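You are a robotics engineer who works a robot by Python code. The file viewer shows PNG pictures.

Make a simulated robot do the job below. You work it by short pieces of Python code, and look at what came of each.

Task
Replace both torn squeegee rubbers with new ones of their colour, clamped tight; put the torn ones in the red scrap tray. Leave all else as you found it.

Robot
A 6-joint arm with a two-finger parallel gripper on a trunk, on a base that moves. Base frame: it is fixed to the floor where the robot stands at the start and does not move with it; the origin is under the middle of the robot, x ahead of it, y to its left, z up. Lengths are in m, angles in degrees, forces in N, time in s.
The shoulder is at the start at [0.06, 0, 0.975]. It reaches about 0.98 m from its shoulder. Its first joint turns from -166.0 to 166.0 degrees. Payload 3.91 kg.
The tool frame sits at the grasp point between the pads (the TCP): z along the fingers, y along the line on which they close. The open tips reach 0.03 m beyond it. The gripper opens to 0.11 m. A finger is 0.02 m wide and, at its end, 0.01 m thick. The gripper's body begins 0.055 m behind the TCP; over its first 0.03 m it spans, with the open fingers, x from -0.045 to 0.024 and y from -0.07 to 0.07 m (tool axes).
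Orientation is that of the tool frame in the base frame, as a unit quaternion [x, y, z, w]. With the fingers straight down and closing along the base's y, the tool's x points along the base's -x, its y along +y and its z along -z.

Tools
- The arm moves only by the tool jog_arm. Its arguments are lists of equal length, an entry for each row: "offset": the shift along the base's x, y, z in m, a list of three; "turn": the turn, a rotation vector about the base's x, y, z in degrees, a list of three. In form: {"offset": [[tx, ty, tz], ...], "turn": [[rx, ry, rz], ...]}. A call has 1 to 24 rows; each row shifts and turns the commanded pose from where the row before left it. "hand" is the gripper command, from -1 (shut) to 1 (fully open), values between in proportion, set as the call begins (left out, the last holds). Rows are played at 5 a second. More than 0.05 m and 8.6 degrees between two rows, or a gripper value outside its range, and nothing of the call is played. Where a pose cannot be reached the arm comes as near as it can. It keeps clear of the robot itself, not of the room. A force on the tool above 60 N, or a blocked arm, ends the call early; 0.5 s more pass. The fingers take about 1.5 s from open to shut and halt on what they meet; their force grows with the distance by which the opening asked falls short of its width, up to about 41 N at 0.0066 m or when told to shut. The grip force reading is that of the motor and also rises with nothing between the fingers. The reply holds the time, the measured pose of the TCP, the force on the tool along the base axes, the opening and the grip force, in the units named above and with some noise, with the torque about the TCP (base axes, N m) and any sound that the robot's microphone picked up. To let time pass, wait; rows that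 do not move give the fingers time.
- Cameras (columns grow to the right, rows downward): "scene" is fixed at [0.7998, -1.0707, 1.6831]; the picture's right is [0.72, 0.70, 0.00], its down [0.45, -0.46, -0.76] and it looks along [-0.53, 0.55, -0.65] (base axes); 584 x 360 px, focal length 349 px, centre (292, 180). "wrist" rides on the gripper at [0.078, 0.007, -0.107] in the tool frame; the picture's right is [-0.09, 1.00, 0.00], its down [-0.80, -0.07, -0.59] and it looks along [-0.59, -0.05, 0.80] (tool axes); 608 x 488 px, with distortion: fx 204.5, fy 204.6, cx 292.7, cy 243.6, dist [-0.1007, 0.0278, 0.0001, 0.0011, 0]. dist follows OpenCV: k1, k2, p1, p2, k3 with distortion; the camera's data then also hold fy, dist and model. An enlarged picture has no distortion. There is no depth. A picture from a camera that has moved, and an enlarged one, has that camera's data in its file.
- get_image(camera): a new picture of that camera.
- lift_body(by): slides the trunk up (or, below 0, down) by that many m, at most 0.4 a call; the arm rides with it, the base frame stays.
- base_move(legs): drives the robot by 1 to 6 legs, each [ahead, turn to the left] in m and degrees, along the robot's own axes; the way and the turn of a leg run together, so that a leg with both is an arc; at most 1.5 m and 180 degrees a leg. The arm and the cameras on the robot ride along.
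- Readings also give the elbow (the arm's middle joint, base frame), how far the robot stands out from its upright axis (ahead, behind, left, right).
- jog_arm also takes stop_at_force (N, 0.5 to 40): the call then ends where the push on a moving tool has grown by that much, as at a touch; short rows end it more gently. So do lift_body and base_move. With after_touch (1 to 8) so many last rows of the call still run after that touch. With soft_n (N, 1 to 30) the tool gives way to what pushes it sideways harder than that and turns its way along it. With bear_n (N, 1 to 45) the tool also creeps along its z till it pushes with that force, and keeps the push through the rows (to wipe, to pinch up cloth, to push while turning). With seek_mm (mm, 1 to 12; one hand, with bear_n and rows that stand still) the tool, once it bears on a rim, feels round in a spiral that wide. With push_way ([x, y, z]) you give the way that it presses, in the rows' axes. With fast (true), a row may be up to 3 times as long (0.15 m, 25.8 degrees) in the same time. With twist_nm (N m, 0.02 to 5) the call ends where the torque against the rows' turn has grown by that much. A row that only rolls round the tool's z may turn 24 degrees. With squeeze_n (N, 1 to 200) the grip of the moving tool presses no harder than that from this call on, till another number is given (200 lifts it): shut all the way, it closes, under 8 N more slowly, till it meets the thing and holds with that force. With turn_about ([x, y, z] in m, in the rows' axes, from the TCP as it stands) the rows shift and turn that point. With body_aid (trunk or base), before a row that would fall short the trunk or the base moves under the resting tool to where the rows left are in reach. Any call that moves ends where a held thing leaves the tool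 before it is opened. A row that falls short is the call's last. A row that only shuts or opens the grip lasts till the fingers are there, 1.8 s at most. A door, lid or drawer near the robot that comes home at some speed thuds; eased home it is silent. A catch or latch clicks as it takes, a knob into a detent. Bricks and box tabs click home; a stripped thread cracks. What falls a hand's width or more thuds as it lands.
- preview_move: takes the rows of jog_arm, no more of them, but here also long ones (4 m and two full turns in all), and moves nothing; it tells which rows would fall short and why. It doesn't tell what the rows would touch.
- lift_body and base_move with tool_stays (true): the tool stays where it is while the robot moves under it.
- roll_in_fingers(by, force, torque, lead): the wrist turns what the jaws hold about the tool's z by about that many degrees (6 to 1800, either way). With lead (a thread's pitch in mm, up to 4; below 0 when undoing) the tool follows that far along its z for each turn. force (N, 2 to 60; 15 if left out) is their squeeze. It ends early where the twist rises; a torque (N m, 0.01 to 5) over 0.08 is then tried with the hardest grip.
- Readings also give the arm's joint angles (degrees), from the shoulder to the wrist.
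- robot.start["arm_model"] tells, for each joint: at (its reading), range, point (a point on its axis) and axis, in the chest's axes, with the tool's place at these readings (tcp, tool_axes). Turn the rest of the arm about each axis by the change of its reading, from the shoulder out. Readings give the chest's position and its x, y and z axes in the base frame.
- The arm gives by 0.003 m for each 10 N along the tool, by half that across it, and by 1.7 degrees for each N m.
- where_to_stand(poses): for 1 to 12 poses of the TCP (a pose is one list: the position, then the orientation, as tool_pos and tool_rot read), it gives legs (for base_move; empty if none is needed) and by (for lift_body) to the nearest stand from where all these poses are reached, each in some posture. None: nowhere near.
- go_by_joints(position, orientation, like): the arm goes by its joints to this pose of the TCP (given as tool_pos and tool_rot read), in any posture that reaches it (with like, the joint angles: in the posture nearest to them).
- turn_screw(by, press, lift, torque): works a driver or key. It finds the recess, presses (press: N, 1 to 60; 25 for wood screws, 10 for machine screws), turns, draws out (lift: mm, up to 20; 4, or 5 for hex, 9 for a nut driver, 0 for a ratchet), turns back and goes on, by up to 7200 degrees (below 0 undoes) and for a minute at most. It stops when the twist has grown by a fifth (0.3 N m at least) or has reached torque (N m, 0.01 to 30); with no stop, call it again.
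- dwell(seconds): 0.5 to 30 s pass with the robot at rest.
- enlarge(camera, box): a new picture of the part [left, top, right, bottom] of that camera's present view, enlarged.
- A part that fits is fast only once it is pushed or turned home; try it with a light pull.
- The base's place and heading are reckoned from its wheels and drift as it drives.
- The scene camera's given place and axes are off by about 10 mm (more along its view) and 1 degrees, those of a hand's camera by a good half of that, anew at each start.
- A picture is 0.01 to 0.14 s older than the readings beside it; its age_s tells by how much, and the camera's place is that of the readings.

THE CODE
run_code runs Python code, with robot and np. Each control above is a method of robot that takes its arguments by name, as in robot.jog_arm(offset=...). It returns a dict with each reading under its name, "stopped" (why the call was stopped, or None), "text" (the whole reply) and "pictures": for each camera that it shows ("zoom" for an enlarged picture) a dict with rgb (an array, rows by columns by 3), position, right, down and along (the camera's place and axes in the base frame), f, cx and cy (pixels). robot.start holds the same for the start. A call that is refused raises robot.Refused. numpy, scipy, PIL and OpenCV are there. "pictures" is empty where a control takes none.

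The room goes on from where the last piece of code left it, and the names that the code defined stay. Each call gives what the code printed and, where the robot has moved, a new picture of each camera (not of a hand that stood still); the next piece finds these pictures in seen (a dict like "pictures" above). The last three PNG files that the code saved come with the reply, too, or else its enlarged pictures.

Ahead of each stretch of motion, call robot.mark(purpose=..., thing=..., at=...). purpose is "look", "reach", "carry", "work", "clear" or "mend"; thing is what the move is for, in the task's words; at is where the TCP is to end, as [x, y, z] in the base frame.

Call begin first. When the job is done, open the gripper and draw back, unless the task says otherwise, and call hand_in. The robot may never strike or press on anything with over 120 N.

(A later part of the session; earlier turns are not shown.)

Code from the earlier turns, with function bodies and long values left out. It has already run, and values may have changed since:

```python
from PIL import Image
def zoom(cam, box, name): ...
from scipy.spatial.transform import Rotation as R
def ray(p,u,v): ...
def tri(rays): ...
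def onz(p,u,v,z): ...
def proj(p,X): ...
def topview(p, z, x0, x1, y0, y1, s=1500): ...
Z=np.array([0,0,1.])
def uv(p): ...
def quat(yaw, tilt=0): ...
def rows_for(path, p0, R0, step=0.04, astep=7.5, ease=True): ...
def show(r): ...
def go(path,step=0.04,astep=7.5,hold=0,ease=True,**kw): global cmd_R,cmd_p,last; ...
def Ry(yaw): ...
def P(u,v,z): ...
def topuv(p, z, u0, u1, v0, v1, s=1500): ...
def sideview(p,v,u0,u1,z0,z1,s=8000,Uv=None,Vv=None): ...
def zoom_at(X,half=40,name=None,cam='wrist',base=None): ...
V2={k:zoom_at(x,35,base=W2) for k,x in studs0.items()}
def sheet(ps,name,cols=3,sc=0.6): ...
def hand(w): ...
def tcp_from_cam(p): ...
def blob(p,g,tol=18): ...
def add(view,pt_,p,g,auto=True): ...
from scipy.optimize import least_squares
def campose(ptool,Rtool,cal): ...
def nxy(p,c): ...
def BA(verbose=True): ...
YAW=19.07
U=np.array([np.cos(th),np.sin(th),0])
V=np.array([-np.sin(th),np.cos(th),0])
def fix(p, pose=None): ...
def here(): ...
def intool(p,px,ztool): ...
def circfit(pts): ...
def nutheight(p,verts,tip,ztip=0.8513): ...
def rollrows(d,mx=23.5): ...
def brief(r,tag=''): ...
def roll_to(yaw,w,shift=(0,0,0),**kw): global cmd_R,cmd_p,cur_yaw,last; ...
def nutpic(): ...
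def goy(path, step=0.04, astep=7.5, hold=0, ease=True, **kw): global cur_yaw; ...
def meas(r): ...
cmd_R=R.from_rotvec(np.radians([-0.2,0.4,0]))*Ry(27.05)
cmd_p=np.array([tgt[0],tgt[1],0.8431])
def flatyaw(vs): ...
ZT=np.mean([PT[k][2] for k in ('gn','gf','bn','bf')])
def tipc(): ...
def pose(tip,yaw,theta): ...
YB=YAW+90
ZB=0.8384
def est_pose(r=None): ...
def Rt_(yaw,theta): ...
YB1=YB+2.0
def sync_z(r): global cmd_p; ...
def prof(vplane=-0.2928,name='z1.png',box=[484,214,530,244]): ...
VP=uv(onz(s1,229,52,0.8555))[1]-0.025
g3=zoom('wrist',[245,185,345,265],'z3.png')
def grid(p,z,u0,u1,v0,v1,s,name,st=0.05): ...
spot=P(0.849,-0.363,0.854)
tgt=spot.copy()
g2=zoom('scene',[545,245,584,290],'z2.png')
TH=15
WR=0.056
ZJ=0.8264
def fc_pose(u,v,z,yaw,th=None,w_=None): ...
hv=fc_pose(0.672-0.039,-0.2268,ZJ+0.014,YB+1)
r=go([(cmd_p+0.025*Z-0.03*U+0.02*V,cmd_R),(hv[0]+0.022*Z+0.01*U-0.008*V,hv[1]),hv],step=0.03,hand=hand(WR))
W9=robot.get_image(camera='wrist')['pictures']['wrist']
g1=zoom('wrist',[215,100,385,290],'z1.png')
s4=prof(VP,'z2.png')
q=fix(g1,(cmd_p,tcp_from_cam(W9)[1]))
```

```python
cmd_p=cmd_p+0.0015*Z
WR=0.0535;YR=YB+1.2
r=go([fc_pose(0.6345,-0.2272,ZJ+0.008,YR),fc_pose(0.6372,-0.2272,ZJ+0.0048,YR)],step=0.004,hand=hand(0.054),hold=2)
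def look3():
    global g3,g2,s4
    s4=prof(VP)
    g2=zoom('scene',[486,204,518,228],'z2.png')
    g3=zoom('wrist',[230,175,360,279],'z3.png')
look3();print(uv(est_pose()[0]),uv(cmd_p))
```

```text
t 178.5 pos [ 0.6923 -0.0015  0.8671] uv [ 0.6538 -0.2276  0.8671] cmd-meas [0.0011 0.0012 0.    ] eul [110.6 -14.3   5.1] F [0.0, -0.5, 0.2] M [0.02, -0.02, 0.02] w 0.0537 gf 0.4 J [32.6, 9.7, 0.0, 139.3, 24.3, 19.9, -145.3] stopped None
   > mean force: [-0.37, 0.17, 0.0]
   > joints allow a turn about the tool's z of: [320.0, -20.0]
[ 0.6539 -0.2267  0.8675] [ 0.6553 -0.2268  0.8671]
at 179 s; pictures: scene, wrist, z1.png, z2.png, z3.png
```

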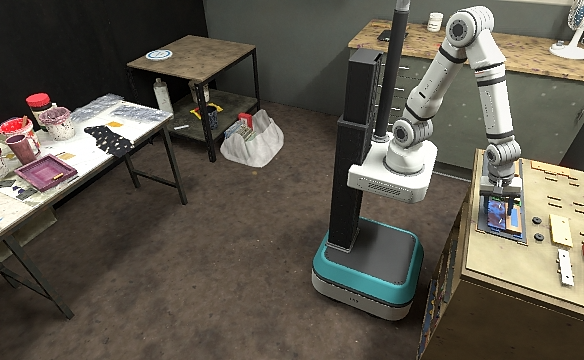

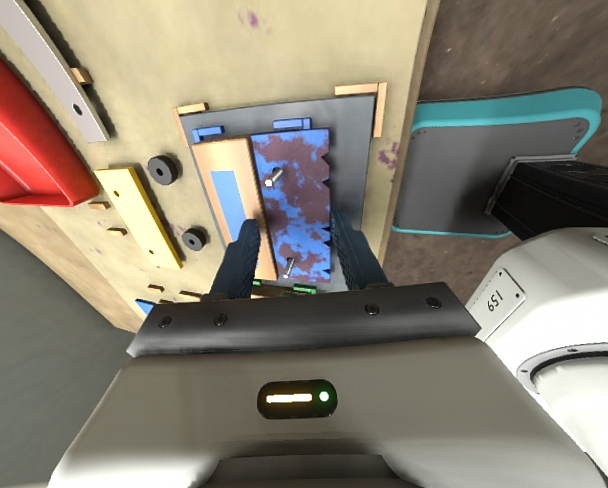

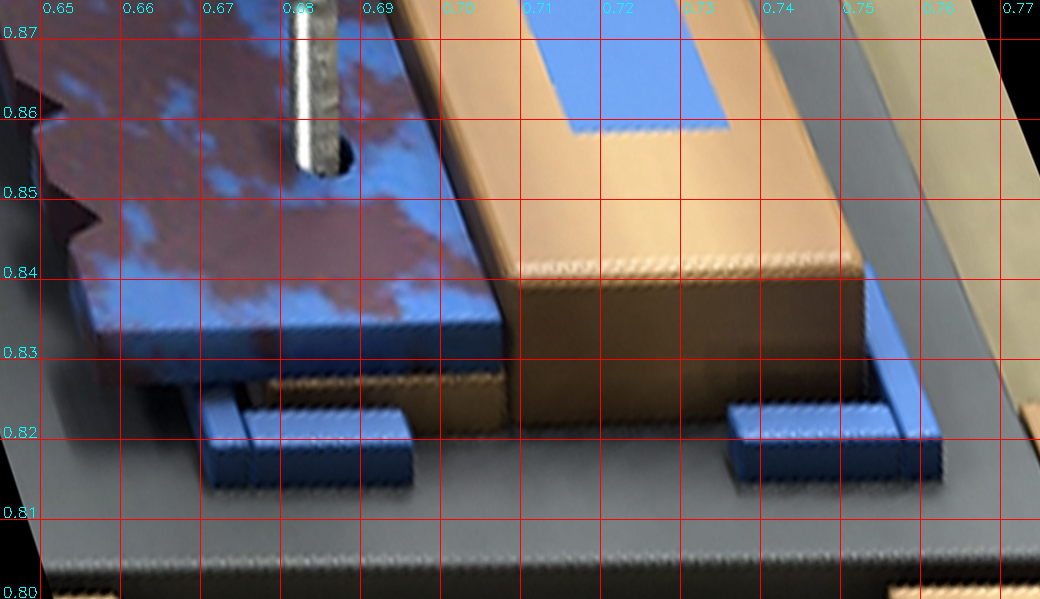

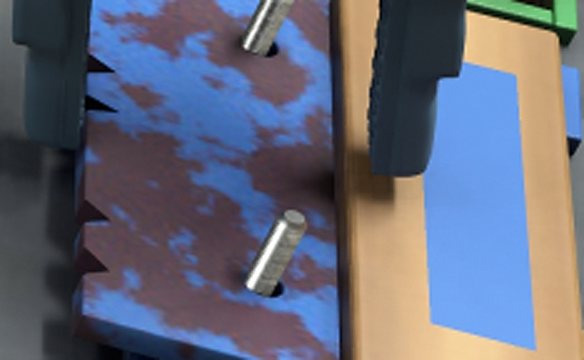

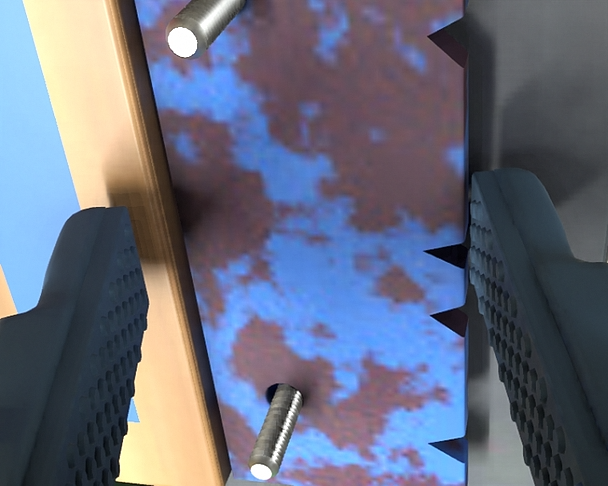

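```python
robot.mark(purpose="work", thing="torn blue rubber", at=list(cmd_p-0.007*Z))
r=go([(cmd_p+0.0006*U-0.001*Z,cmd_R),(cmd_p+0.0018*U-0.0072*Z,cmd_R)],step=0.0012,ease=False,hold=3)
look3();print(uv(est_pose()[0]),uv(cmd_p))
```

```text
t 180.6 pos [0.6943 0.0007 0.8591] uv [ 0.6564 -0.2262  0.8591] cmd-meas [ 0.0008 -0.0004  0.0008] eul [110.6 -14.3   5.1] F [-0.7, -0.4, 3.3] M [0.02, -0.07, -0.02] w 0.0537 gf 0.1 J [32.3, 10.9, 0.0, 139.4, 26.2, 18.6, -147.0] stopped None
   > mean force: [0.03, 0.21, 2.4]
   > joints allow a turn about the tool's z of: [320.0, -20.0]
[ 0.6563 -0.2269  0.8598] [ 0.6571 -0.2268  0.8599]
at 181 s; pictures: scene, wrist, z1.png, z2.png, z3.png
```

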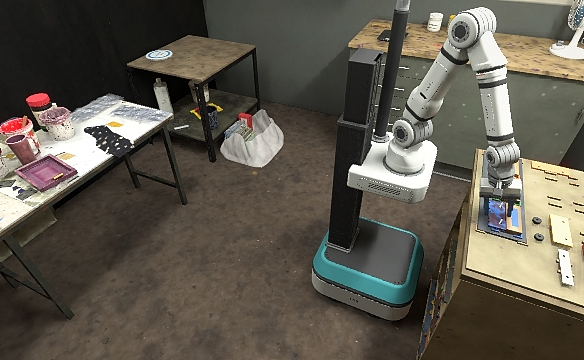

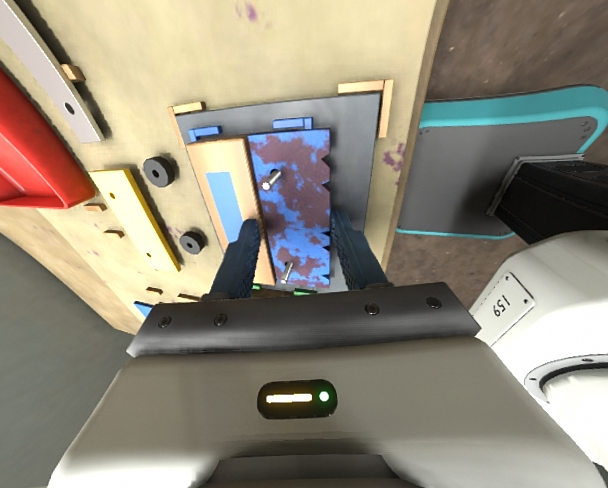

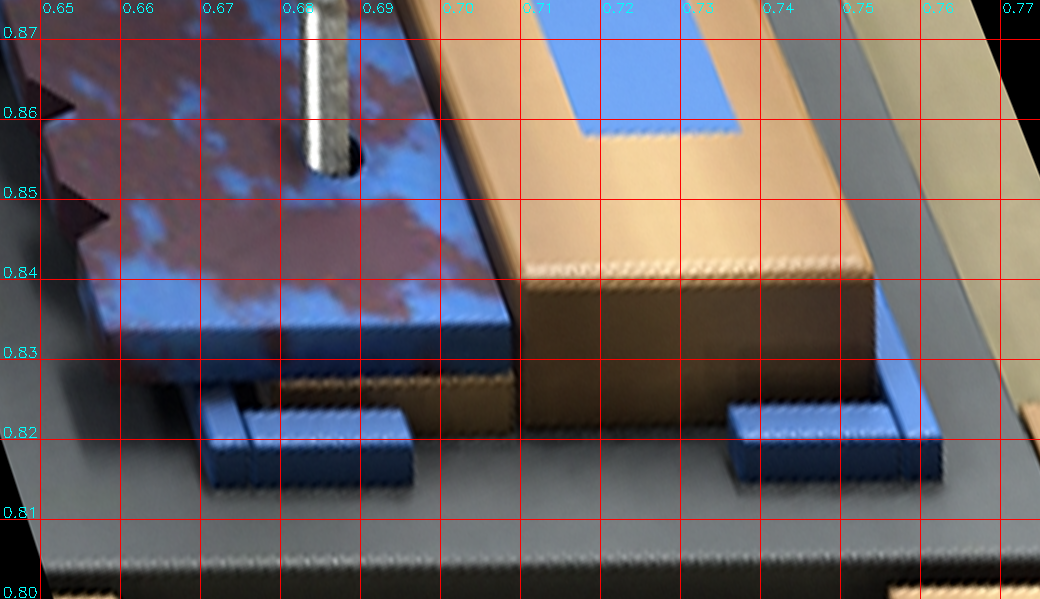

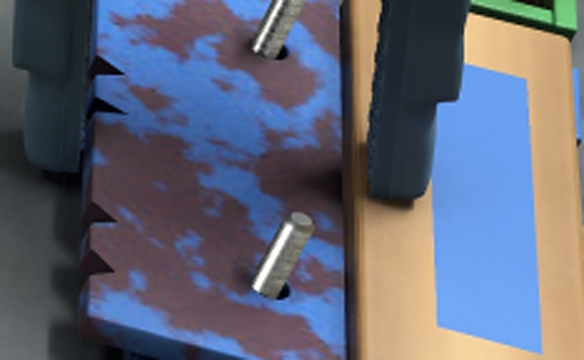

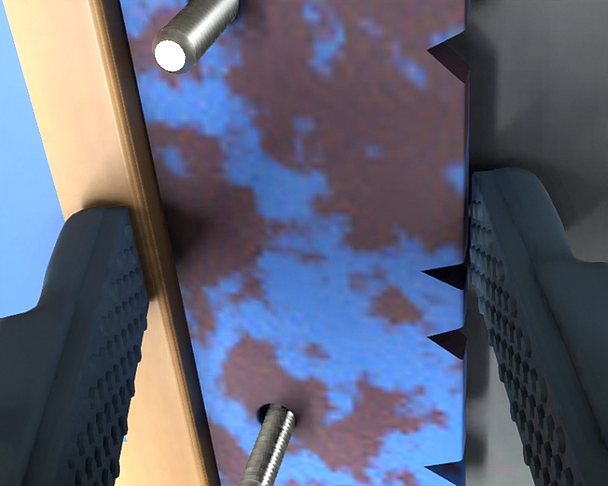

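```python
robot.mark(purpose="mend", thing="torn blue rubber", at=list(cmd_p))
WR=0.056
def zf(th,w_,zr): return ZJ+zr-w_*np.sin(np.radians(th))
r=go([(cmd_p+0.002*Z-0.0008*U,cmd_R),fc_pose(0.6372,-0.2272,zf(9,WR,0.0135),YR,9)],step=0.003,astep=3,hand=hand(0.0565))
r=go([fc_pose(0.6390,-0.2272,zf(9,WR,0.0128),YR,9),fc_pose(0.6392,-0.2272,zf(9,WR,0.0095),YR,9)],step=0.002,hold=3)
look3();print(uv(est_pose()[0]),uv(cmd_p))
```

```text
t 182.2 pos [0.6983 0.0016 0.8665] uv [ 0.6605 -0.2266  0.8665] cmd-meas [-0.0003 -0.0002 -0.0013] eul [110.6  -8.5   2.9] F [-0.1, 0.4, 0.0] M [-0.04, -0.02, 0.03] w 0.057 gf 0.0 J [30.1, 11.7, 0.0, 135.7, 10.7, 25.1, -130.5] stopped None
   > joints allow a turn about the tool's z of: [300.0, -40.0]
t 183.7 pos [0.6991 0.0013 0.8618] uv [ 0.6612 -0.2272  0.8618] cmd-meas [ 0.0008  0.0008 -0.0006] eul [110.4  -8.8   3.1] F [-1.2, -0.2, 5.2] M [0.05, -0.12, 0.02] w 0.057 gf 0.0 J [30.1, 12.1, 0.0, 135.7, 11.3, 24.5, -131.1] stopped None
   > mean force: [-1.25, 0.07, 5.19]
   > joints allow a turn about the tool's z of: [300.0, -40.0]
[ 0.661  -0.2268  0.8625] [ 0.6622 -0.2267  0.8612]
at 184 s; pictures: scene, wrist, z1.png, z2.png, z3.png
```

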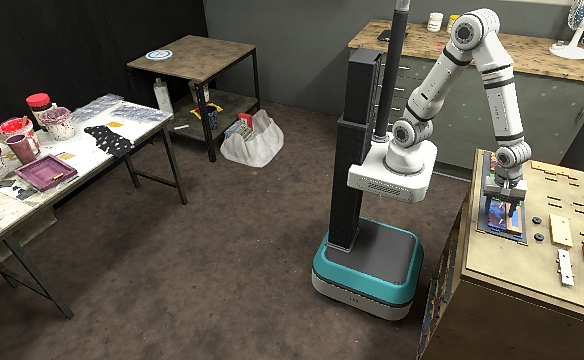

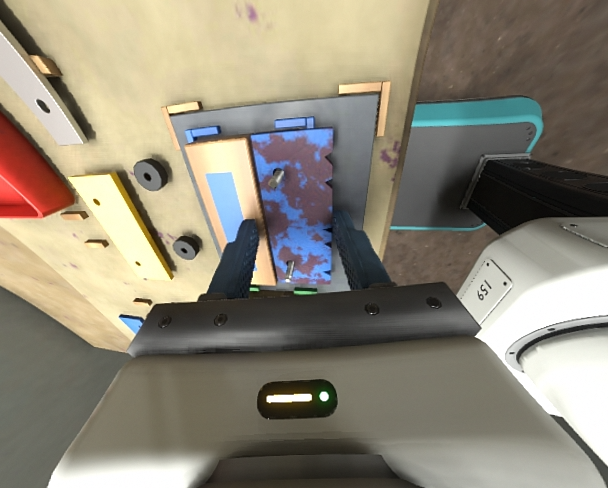

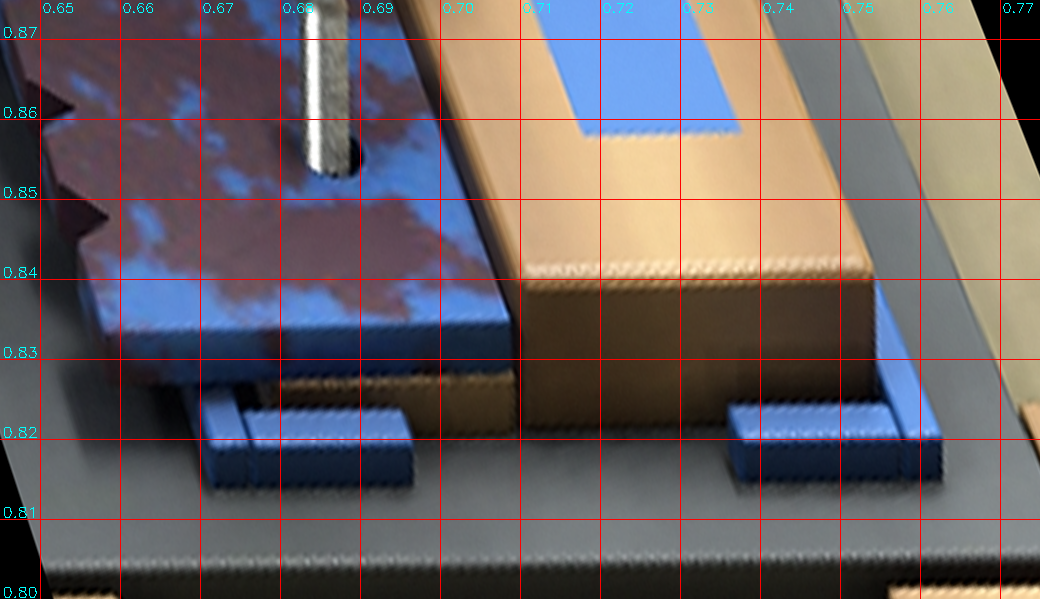

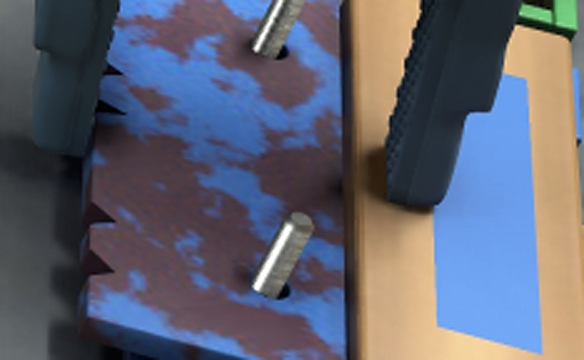

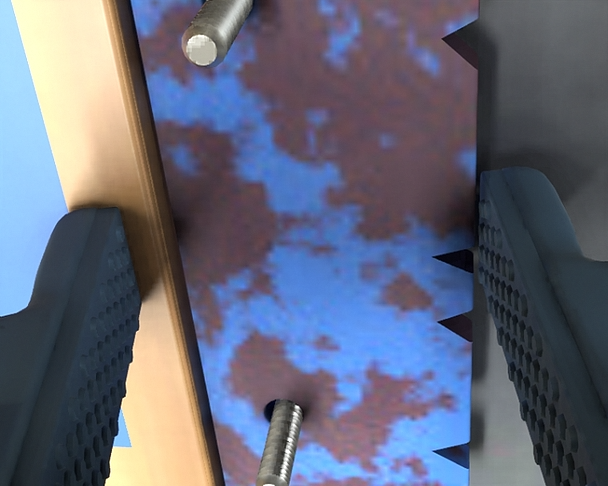

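```python
r=go([(cmd_p-0.001*Z,cmd_R)],hold=1)
r=robot.jog_arm(offset=[[0,0,0]]*3,turn=[[0,0,0]]*3,hand=-1,squeeze_n=4);last=r;show(r)
def rc(w_): return tipc()-cmd_R.apply([0,w_/2,0])
def rc_pose(Rc,yaw,th,w_):
    r_=Rt_(yaw,th);return pose(Rc+r_.apply([0,w_/2,0]),yaw,th)
look3()
```

```text
t 184.2 pos [0.6991 0.0013 0.8617] uv [ 0.6612 -0.2272  0.8617] cmd-meas [ 0.0008  0.0008 -0.0015] eul [110.6  -8.9   3.2] F [-3.7, 1.6, 8.5] M [0.15, -0.21, 0.08] w 0.057 gf 0.0 J [30.2, 12.2, 0.0, 135.7, 11.7, 24.4, -131.5] stopped None
   > joints allow a turn about the tool's z of: [300.0, -40.0]
t 189.8 pos [0.6991 0.001  0.8619] uv [ 0.6611 -0.2275  0.8619] cmd-meas [ 0.0008  0.0011 -0.0017] eul [110.4  -8.8   3.2] F [-3.9, -0.8, 9.9] M [0.11, -0.14, -0.04] w 0.0546 gf 6.6 J [30.2, 12.2, 0.0, 135.6, 11.2, 24.6, -131.0] stopped None
   > mean force: [-4.32, -0.16, 10.55]
   > joints allow a turn about the tool's z of: [300.0, -40.0]
at 191 s; pictures: scene, wrist, z1.png, z2.png, z3.png
```

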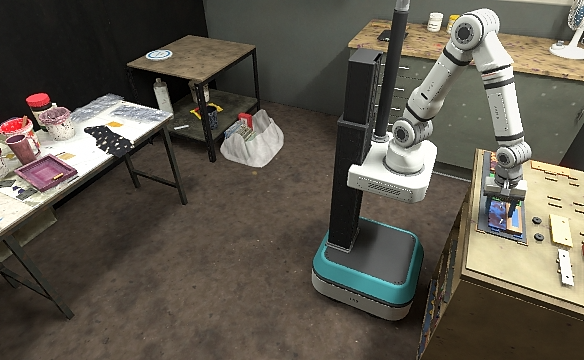

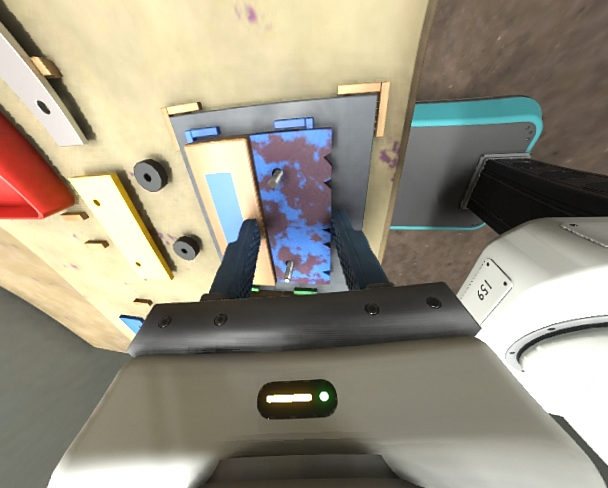

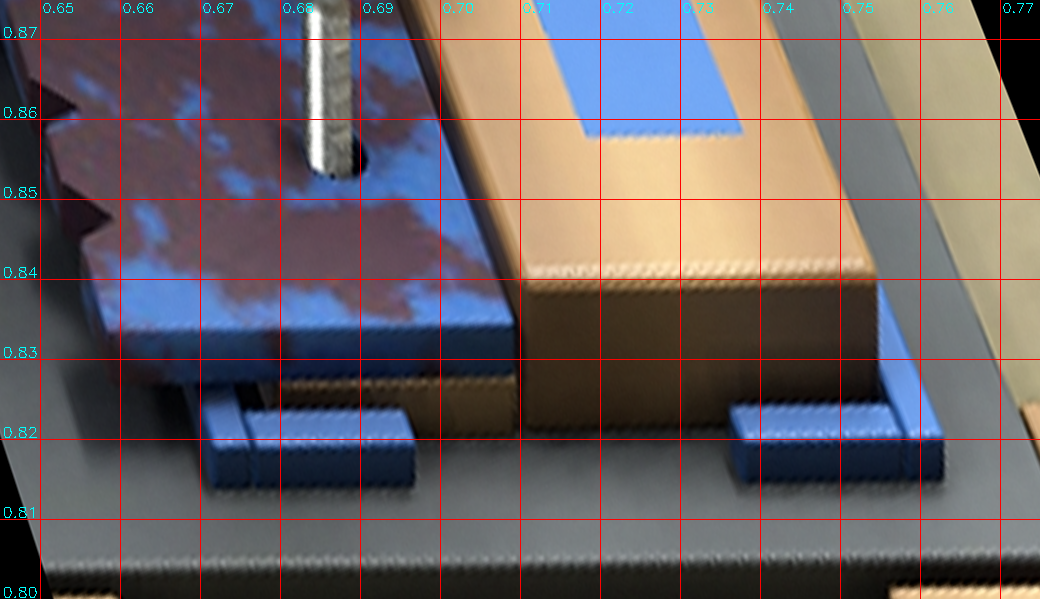

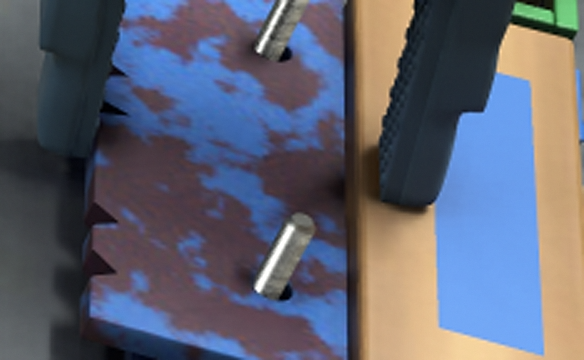

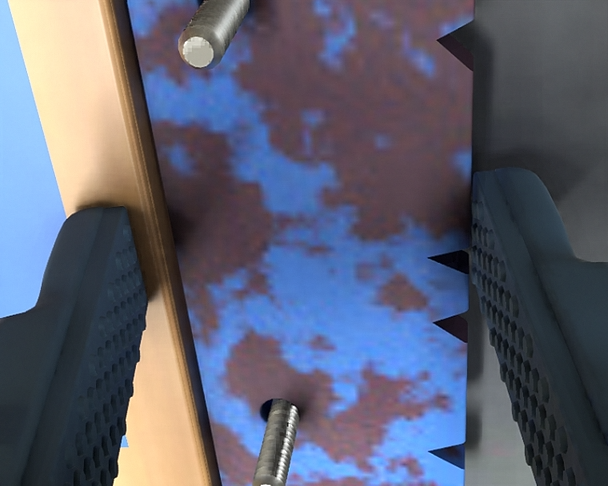

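```python
Rc=rc(0.0546)
r=go([rc_pose(Rc-0.0008*U+0.0003*Z,YR,15,0.0546)],astep=1.0,ease=False,hold=2)
look3()
```

```text
t 194.8 pos [ 0.6957 -0.0008  0.8593] uv [ 0.6573 -0.2281  0.8593] cmd-meas [ 0.0011  0.0017 -0.0023] eul [110.6 -14.3   5.3] F [-4.7, -0.8, 10.0] M [0.06, 0.02, -0.01] w 0.0539 gf 4.1 J [32.4, 11.1, 0.0, 139.2, 26.2, 18.7, -147.1] stopped None
   > mean force: [-4.07, 0.25, 9.7]
   > joints allow a turn about the tool's z of: [320.0, -20.0]
at 196 s; pictures: scene, wrist, z1.png, z2.png, z3.png
```

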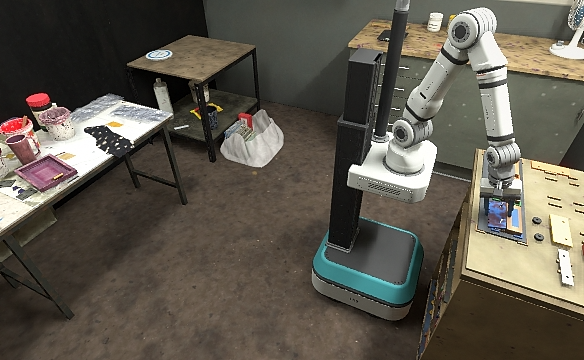

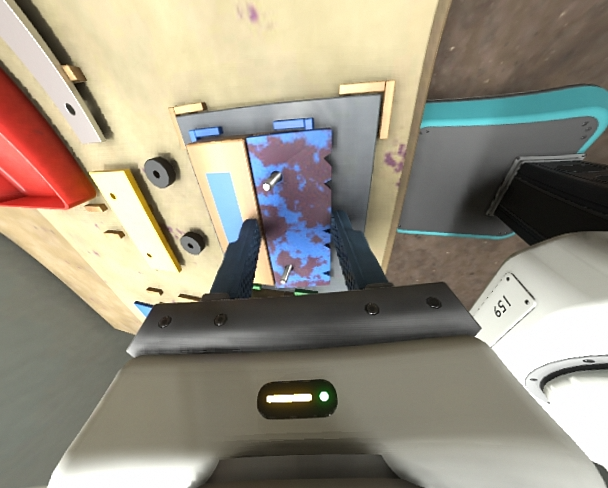

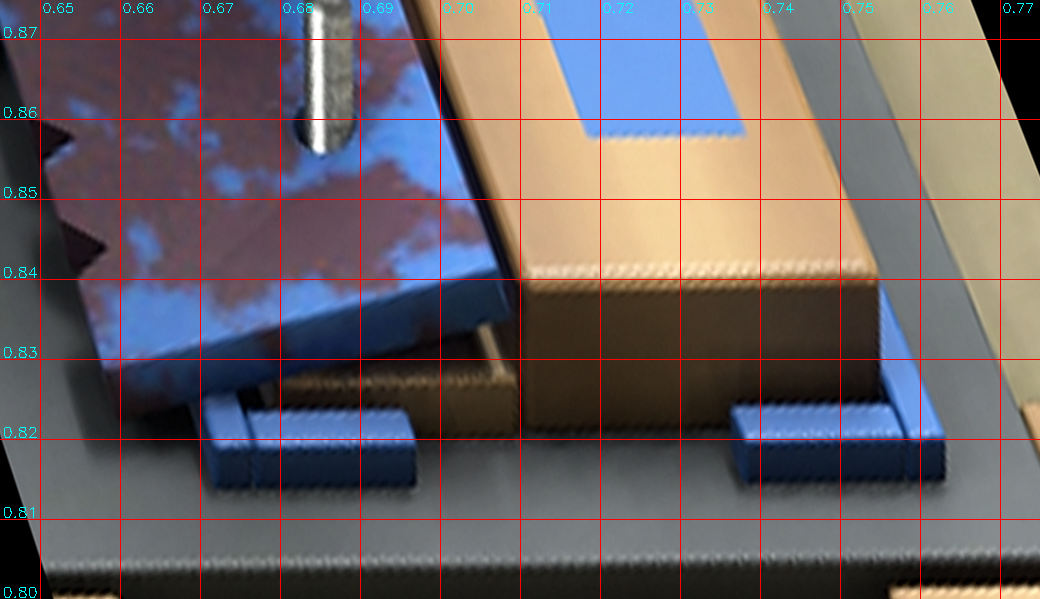

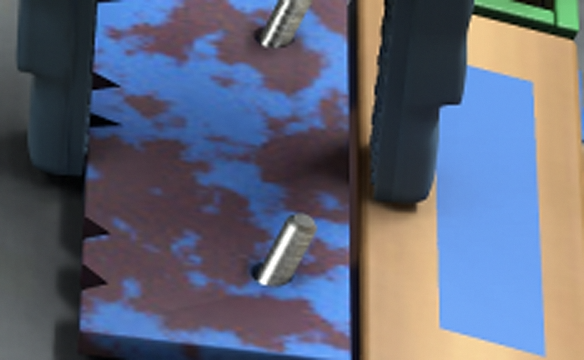

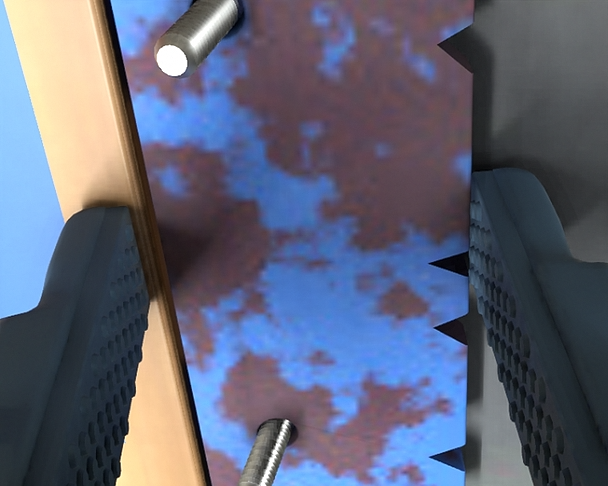

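```python
robot.mark(purpose="reach", thing="torn blue rubber", at=list(cmd_p-0.002*U))
Rc=rc(0.0539)
tp=rc_pose(Rc-0.0042*U,YR,15.5,0.050)
r=go([tp],step=0.0006,ease=False,hold=3,hand=-1,squeeze_n=14)
look3()
```

```text
t 197.7 pos [ 0.6924 -0.0005  0.8597] uv [ 0.6542 -0.2267  0.8597] cmd-meas [ 0.002   0.0007 -0.0025] eul [110.6 -14.9   5.4] F [0.7, 0.6, 7.8] M [0.04, -0.11, -0.02] w 0.0496 gf 11.4 J [32.7, 10.9, 0.0, 139.8, 28.4, 18.1, -149.6] stopped None
   > mean force: [-0.4, 0.86, 8.34]
   > joints allow a turn about the tool's z of: [320.0, -20.0]
at 198 s; pictures: scene, wrist, z1.png, z2.png, z3.png
```

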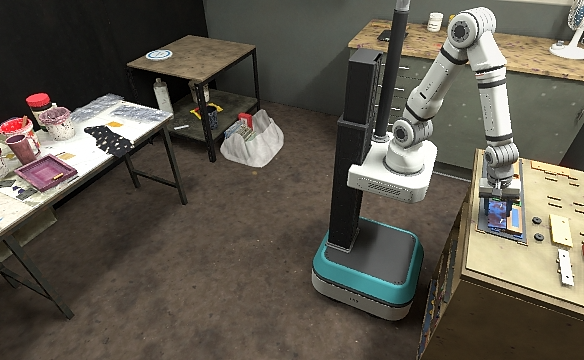

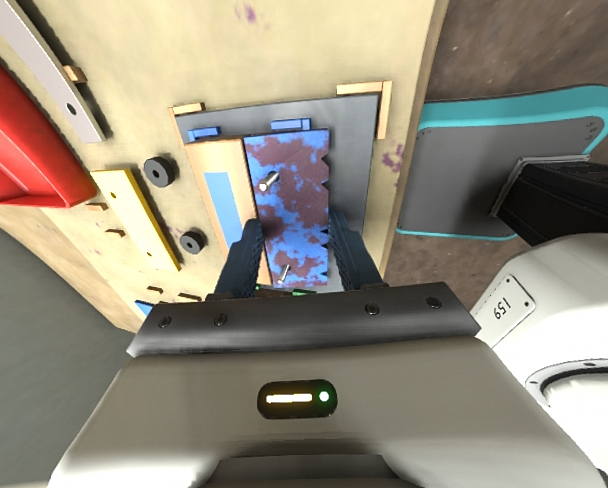

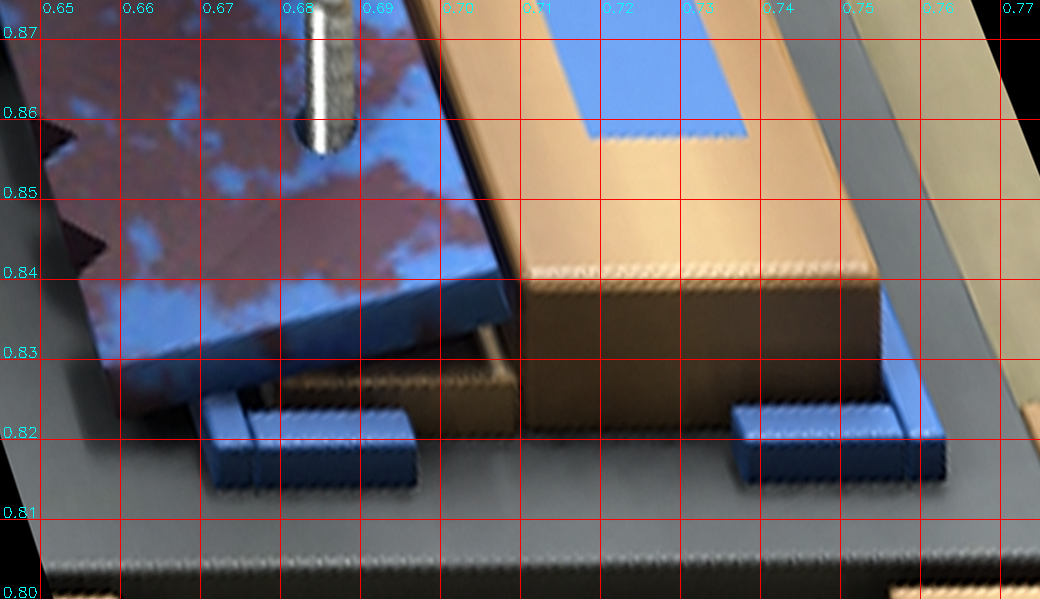

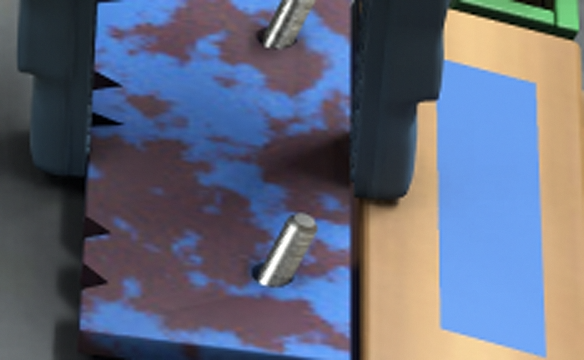

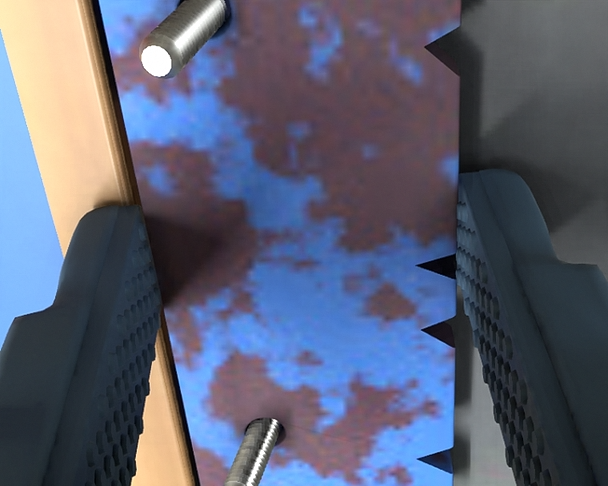

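```python
def h_pose(H,yaw,th,off):
    r_=Rt_(yaw,th);return (np.array(H)-r_.apply(off),r_)
offH=np.array([0,-0.010,0.0313])
H0=cmd_p+cmd_R.apply(offH)-0.0005*U
robot.mark(purpose="carry", thing="torn blue rubber", at=list(P(0.97,-0.335,0.86)))
r=go([h_pose(H0+0.0025*Z,YR,14,offH),h_pose(H0+0.005*Z,YR,8.5,offH),h_pose(H0+0.0095*Z,YR,1.2,offH),h_pose(H0+0.036*Z,YR,1.2,offH)],step=0.004,astep=2.5,hold=2)
g1=zoom('wrist',[215,100,385,290],'z1.png')
g2=zoom('scene',[478,195,534,235],'z2.png')
```

```text
t 201.0 pos [0.7003 0.0005 0.8937] uv [ 0.662  -0.2283  0.8937] cmd-meas [0.0005 0.002  0.0031] eul [110.2  -1.2   0.5] F [0.3, -0.2, -1.6] M [0.0, 0.0, -0.02] w 0.0498 gf 11.8 J [27.9, 10.7, 0.0, 129.7, 0.9, 38.6, -119.5] stopped None
   > mean force: [-0.29, -0.05, -0.81]
   > joints allow a turn about the tool's z of: [290.0, -50.0]
at 201 s; pictures: scene, wrist, z1.png, z2.png
```

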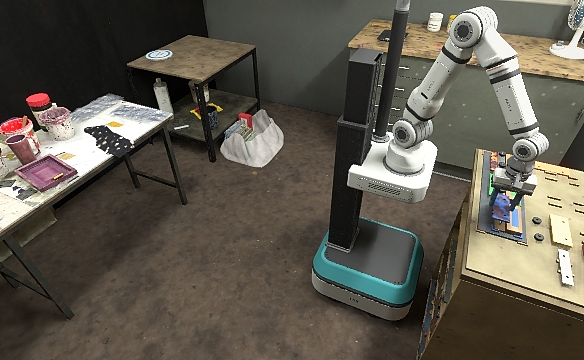

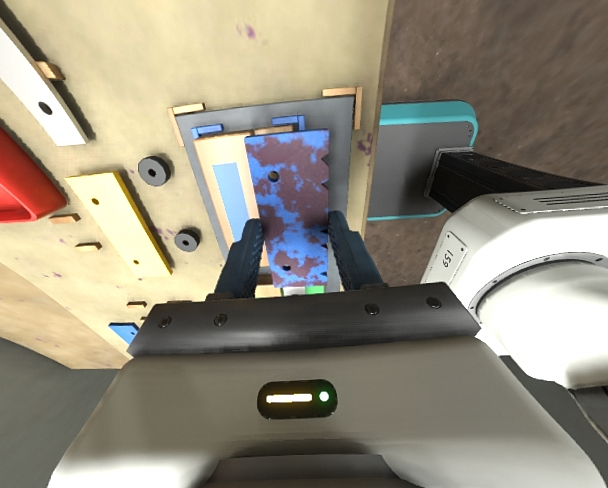

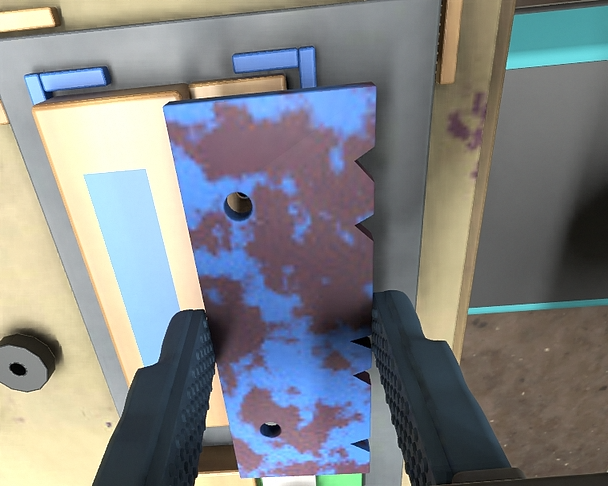

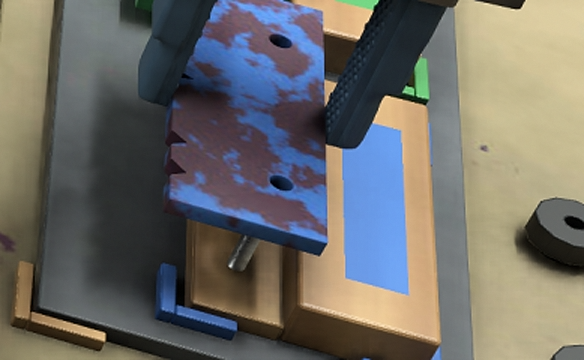

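```python
cmd_p=cmd_p-0.001*Z
spot=P(0.968,-0.335,0.858)
r=go([(cmd_p+0.012*Z+0.03*U-0.01*V,Ry(YB)),(spot+0.055*Z-0.02*U+0.008*V,Ry(YB)),(spot+0.03*Z,Ry(YB))],step=0.028);cur_yaw=YB
Wt=robot.get_image(camera='wrist')['pictures']['wrist']
```

```text
t 204.3 pos [ 1.023  -0.0024  0.8863] uv [ 0.9661 -0.3365  0.8863] cmd-meas [0.0013 0.0021 0.0017] eul [108.8   0.1  -0.1] F [0.9, 0.1, 0.4] M [0.0, -0.02, 0.0] w 0.0498 gf 12.0 J [24.0, 52.9, 0.0, 57.5, -0.2, 69.7, -113.6] stopped None
   > joints allow a turn about the tool's z of: [280.0, -50.0]
at 204 s; pictures: scene, wrist
```

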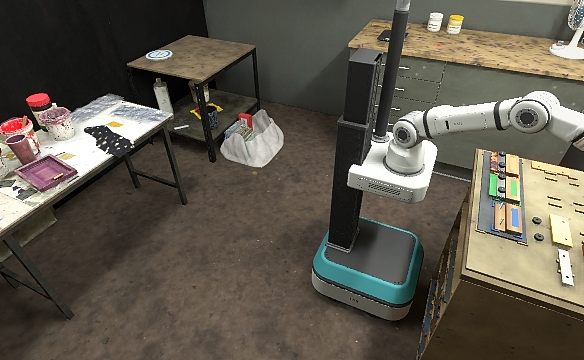

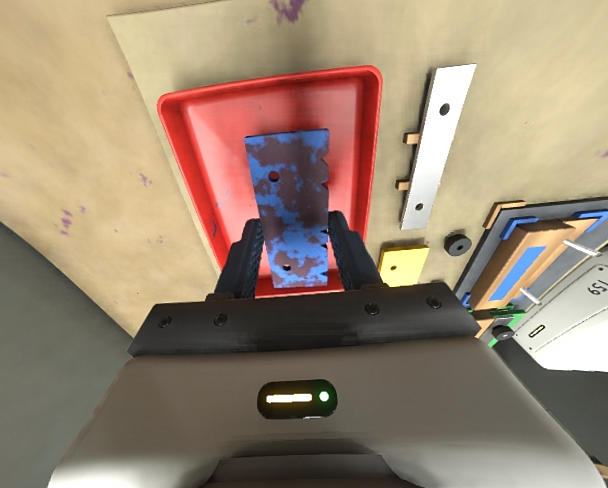

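```python
qa=fix(Wt);qb=fix(V2['tray'])
for a,b in [((378,68),(42,190))]:
    x,e=tri([ray(qa,*a),ray(qb,*b)]);print(uv(x),e)
zr=x[2]
for px in [(378,68),(159,97),(300,297)]: print(uv(onz(qa,*px,zr)))
for px in [(42,190),(445,148),(493,362)]: print(uv(onz(qb,*px,zr)))
r=goy([(spot,YB)],step=0.015)
tgt=spot.copy();tgt[2]=0.843
r=goy([(tgt,YB)],step=0.003,ease=False,stop_at_force=2.5);sync_z(r);print(uv(cmd_p))
```

```text
[ 0.9103 -0.4277  0.8485] [0.00014596387645839884, 0.00014596387645843454]
[ 0.9102 -0.4279  0.8485]
[ 1.0381 -0.4286  0.8485]
[ 0.9699 -0.2399  0.8485]
[ 0.9104 -0.4276  0.8485]
[ 0.9074 -0.2421  0.8485]
[ 1.0419 -0.2418  0.8485]
t 205.5 pos [ 1.0248 -0.0008  0.8579] uv [ 0.9683 -0.3356  0.8579] cmd-meas [-0.0005  0.0005  0.0001] eul [108.8  -0.   -0.2] F [-0.6, -0.1, -0.5] M [0.01, 0.0, -0.02] w 0.0498 gf 12.7 J [23.9, 54.6, 0.0, 58.9, -0.2, 66.6, -113.5] stopped None
   > joints allow a turn about the tool's z of: [280.0, -50.0]
t 207.1 pos [1.0235 0.0009 0.8482] uv [ 0.9676 -0.3336  0.8482] cmd-meas [ 0.0008 -0.0012 -0.0052] eul [108.8  -0.   -0.2] F [-0.4, -0.7, -0.4] M [-0.01, 0.01, 0.0] w 0.0498 gf 12.1 J [23.9, 55.1, 0.0, 59.4, -0.1, 65.6, -113.5] stopped stopped in row 5: the force on the tool changed by as much as was asked; the commanded pose now lies on the row's line, as far along as the tool got
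   > joints allow a turn about the tool's z of: [280.0, -50.0]
   > stopped in row 5: the force on the tool changed by as much as was asked; the commanded pose now lies on the row's line, as far along as the tool got
[ 0.968  -0.335   0.8486]
at 207 s; pictures: scene, wrist
```

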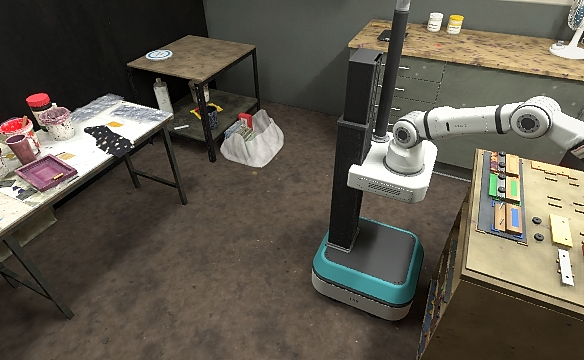

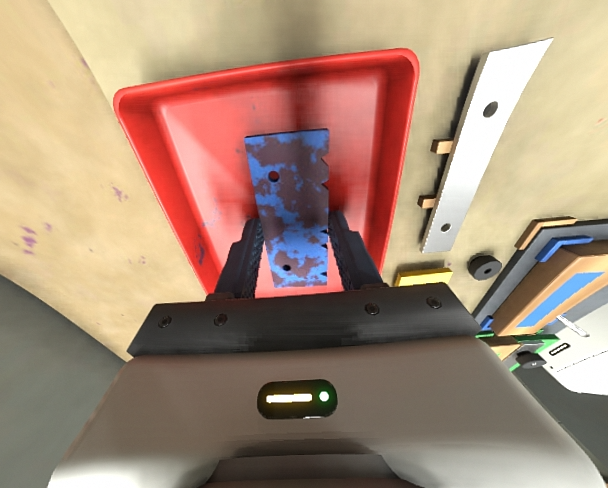

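```python
robot.mark(purpose="clear", thing="torn blue rubber", at=list(cmd_p+0.06*Z))
r=robot.jog_arm(offset=[[0,0,0]],turn=[[0,0,0]],hand=hand(0.064),squeeze_n=200)
hov=P(0.988,0.045,0.872)
robot.mark(purpose="reach", thing="new blue rubber", at=list(hov-0.028*Z))
r=goy([(cmd_p+0.05*Z,YB),(cmd_p+0.068*Z+0.04*V,YB-15),(hov+0.035*Z-0.04*V,YB-170),(hov+0.012*Z,YB-180),(hov,YB-180)],step=0.035,astep=17,fast=True)
Wn=robot.get_image(camera='wrist')['pictures']['wrist']
g1=zoom('wrist',[215,110,385,296],'z1.png')
```

```text
t 211.3 pos [0.9187 0.3657 0.8734] uv [0.9878 0.0455 0.8734] cmd-meas [ 0.0004 -0.0004 -0.0014] eul [-71.2   0.1   0.3] F [-0.2, 0.0, -1.0] M [0.02, 0.01, -0.01] w 0.0645 gf 0.1 J [-8.1, 48.2, 0.0, 69.1, 0.3, 62.7, 98.3] stopped None
   > joints allow a turn about the tool's z of: [70.0, -270.0]
at 211 s; pictures: scene, wrist, z1.png
```

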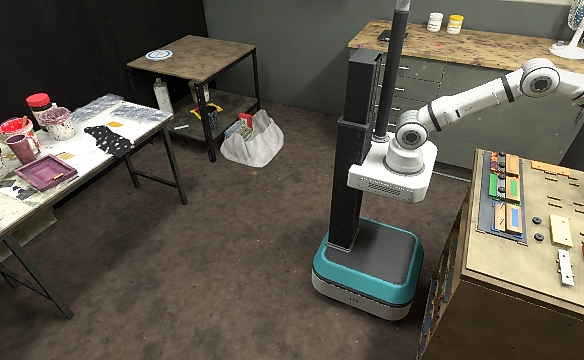

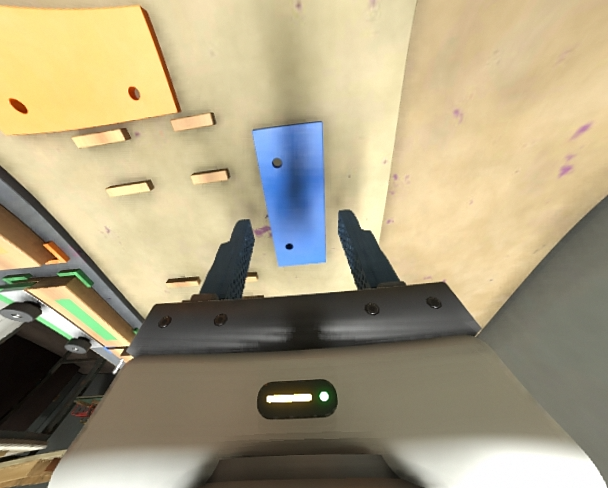

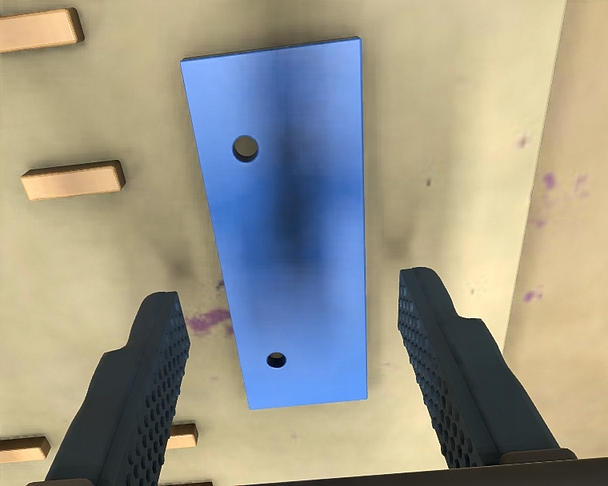

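```python
def fitflat(obs,x0,zfix=None):
    # obs: (picture with pose, pixel, model point (a,b,c)); model axes: a toward handle side, b along length
    def res(x):
        z=x[2] if zfix is None else zfix
        Rm=R.from_euler('z',x[3],degrees=True)
        return np.concatenate([proj(q,np.array([x[0],x[1],z])+Rm.apply(m))-np.array(px) for q,px,m in obs]+[[ (x[2]-x0[2])*1e-3]])
    s=least_squares(res,x0,x_scale=[.001,.001,.001,1])
    if zfix is not None: s.x[2]=zfix
    print('fit uv',uv(s.x[:3]),'yaw-YAW',round(s.x[3]-YAW,2),'rms px',np.sqrt(np.mean(s.fun**2)).round(2))
    return s.x
q=fix(g1,(cmd_p,tcp_from_cam(Wn)[1]))
ob=[(q,(182,62),(0.025,-0.065,0)),(q,(361,40),(-0.025,-0.065,0)),(q,(249,409),(0.025,0.065,0)),(q,(367,399),(-0.025,0.065,0)),(q,(245.5,148.5),(0.010,-0.04,0)),(q,(276.5,359.5),(0.010,0.04,0))]
x=fitflat(ob,[*P(0.988,0.045,0.818),YAW+180])
print(uv(est_pose()[0]),uv(cmd_p))
On=zoom('wrist',[0,0,240,200],'z2.png')
```

```text
fit uv [0.9895 0.0465 0.8153] yaw-YAW 180.01 rms px 0.79
[0.9881 0.0447 0.8734] [0.988 0.045 0.872]
at 211 s; pictures: z2.png
```

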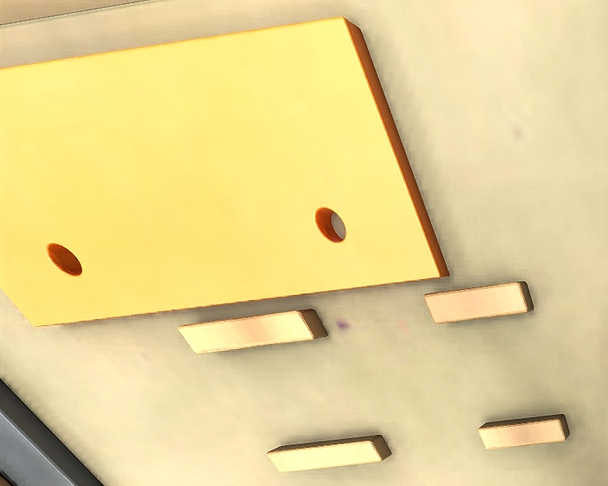

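```python
tgt=np.array([x[0],x[1],0.8420])
r=goy([(tgt+0.01*Z,YB-180),(tgt,YB-180)],step=0.012,hand=hand(0.059))
r=robot.jog_arm(offset=[[0,0,0]]*2,turn=[[0,0,0]]*2,hand=-1,squeeze_n=22);last=r;show(r)
def holdpic(): return robot.enlarge(camera='wrist',box=[205,110,395,300])['pictures']['zoom']
h1=holdpic();Image.fromarray(h1['rgb']).save('z1.png')
```

```text
t 212.4 pos [0.9199 0.3671 0.8412] uv [0.9894 0.0464 0.8412] cmd-meas [0.0001 0.0002 0.0008] eul [-71.2   0.1   0.2] F [-0.3, 0.6, -0.2] M [-0.01, 0.02, 0.0] w 0.0595 gf 0.1 J [-8.2, 50.4, 0.0, 69.8, 0.3, 59.7, 98.4] stopped None
   > joints allow a turn about the tool's z of: [70.0, -270.0]
t 213.6 pos [0.9186 0.3669 0.8424] uv [0.9881 0.0466 0.8424] cmd-meas [ 0.0014  0.0004 -0.0004] eul [-71.2   0.1   0.2] F [-0.4, -0.4, 0.4] M [0.0, -0.02, 0.02] w 0.0492 gf 19.3 J [-8.2, 50.5, 0.0, 69.6, 0.3, 59.9, 98.4] stopped None
   > mean force: [-0.06, -0.16, 0.49]
   > joints allow a turn about the tool's z of: [70.0, -270.0]
at 214 s; pictures: scene, wrist, z1.png
```

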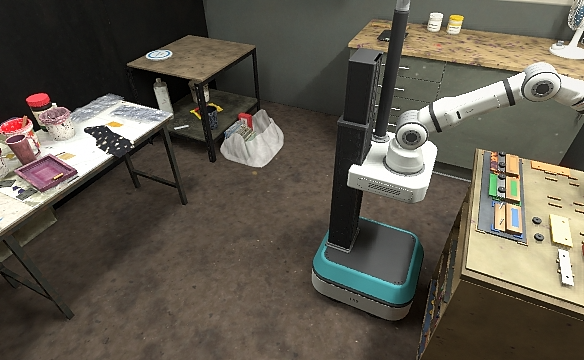

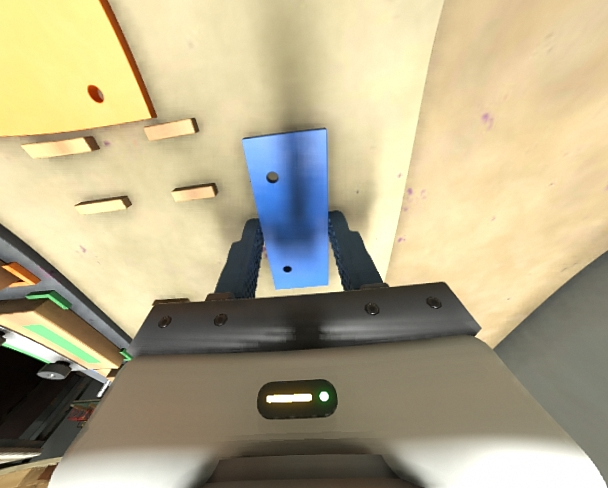

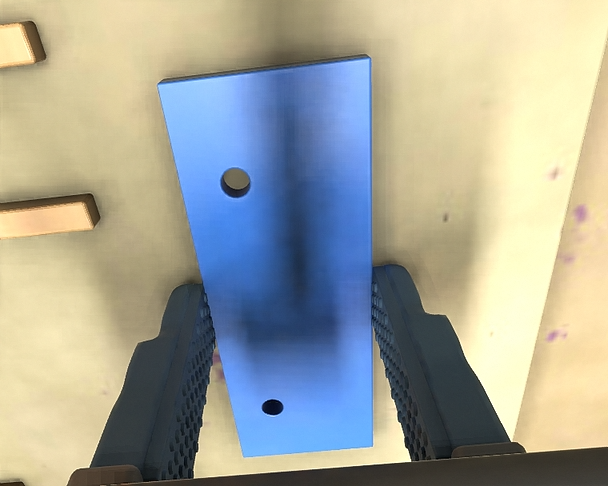

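```python
hov=P(0.6638,-0.2275,0.892)
robot.mark(purpose="carry", thing="new blue rubber", at=list(hov-0.022*Z))
r=goy([(cmd_p+0.03*Z,YB-180),(cmd_p+0.07*Z-0.04*U-0.03*V,YB-160),(hov+0.028*Z+0.03*U+0.025*V,YB-8),(hov+0.012*Z,YB+1),(hov,YB+1)],step=0.03,astep=13,fast=True)
Wn=robot.get_image(camera='wrist')['pictures']['wrist']
h2=holdpic();Image.fromarray(h2['rgb']).save('z1.png')
h3=zoom('wrist',[205,125,305,205],'z2.png')
g2=zoom('scene',[478,195,534,235],'z3.png')
```

```text
t 217.7 pos [0.7024 0.0007 0.8916] uv [ 0.6641 -0.2288  0.8916] cmd-meas [-0.0007  0.0012  0.0004] eul [109.8   0.1   0.1] F [-0.2, -0.9, -1.3] M [0.03, 0.0, 0.05] w 0.0492 gf 19.2 J [27.6, 11.5, 0.0, 129.0, -0.1, 39.5, -118.1] stopped None
   > joints allow a turn about the tool's z of: [290.0, -50.0]
at 218 s; pictures: scene, wrist, z1.png, z2.png, z3.png
```

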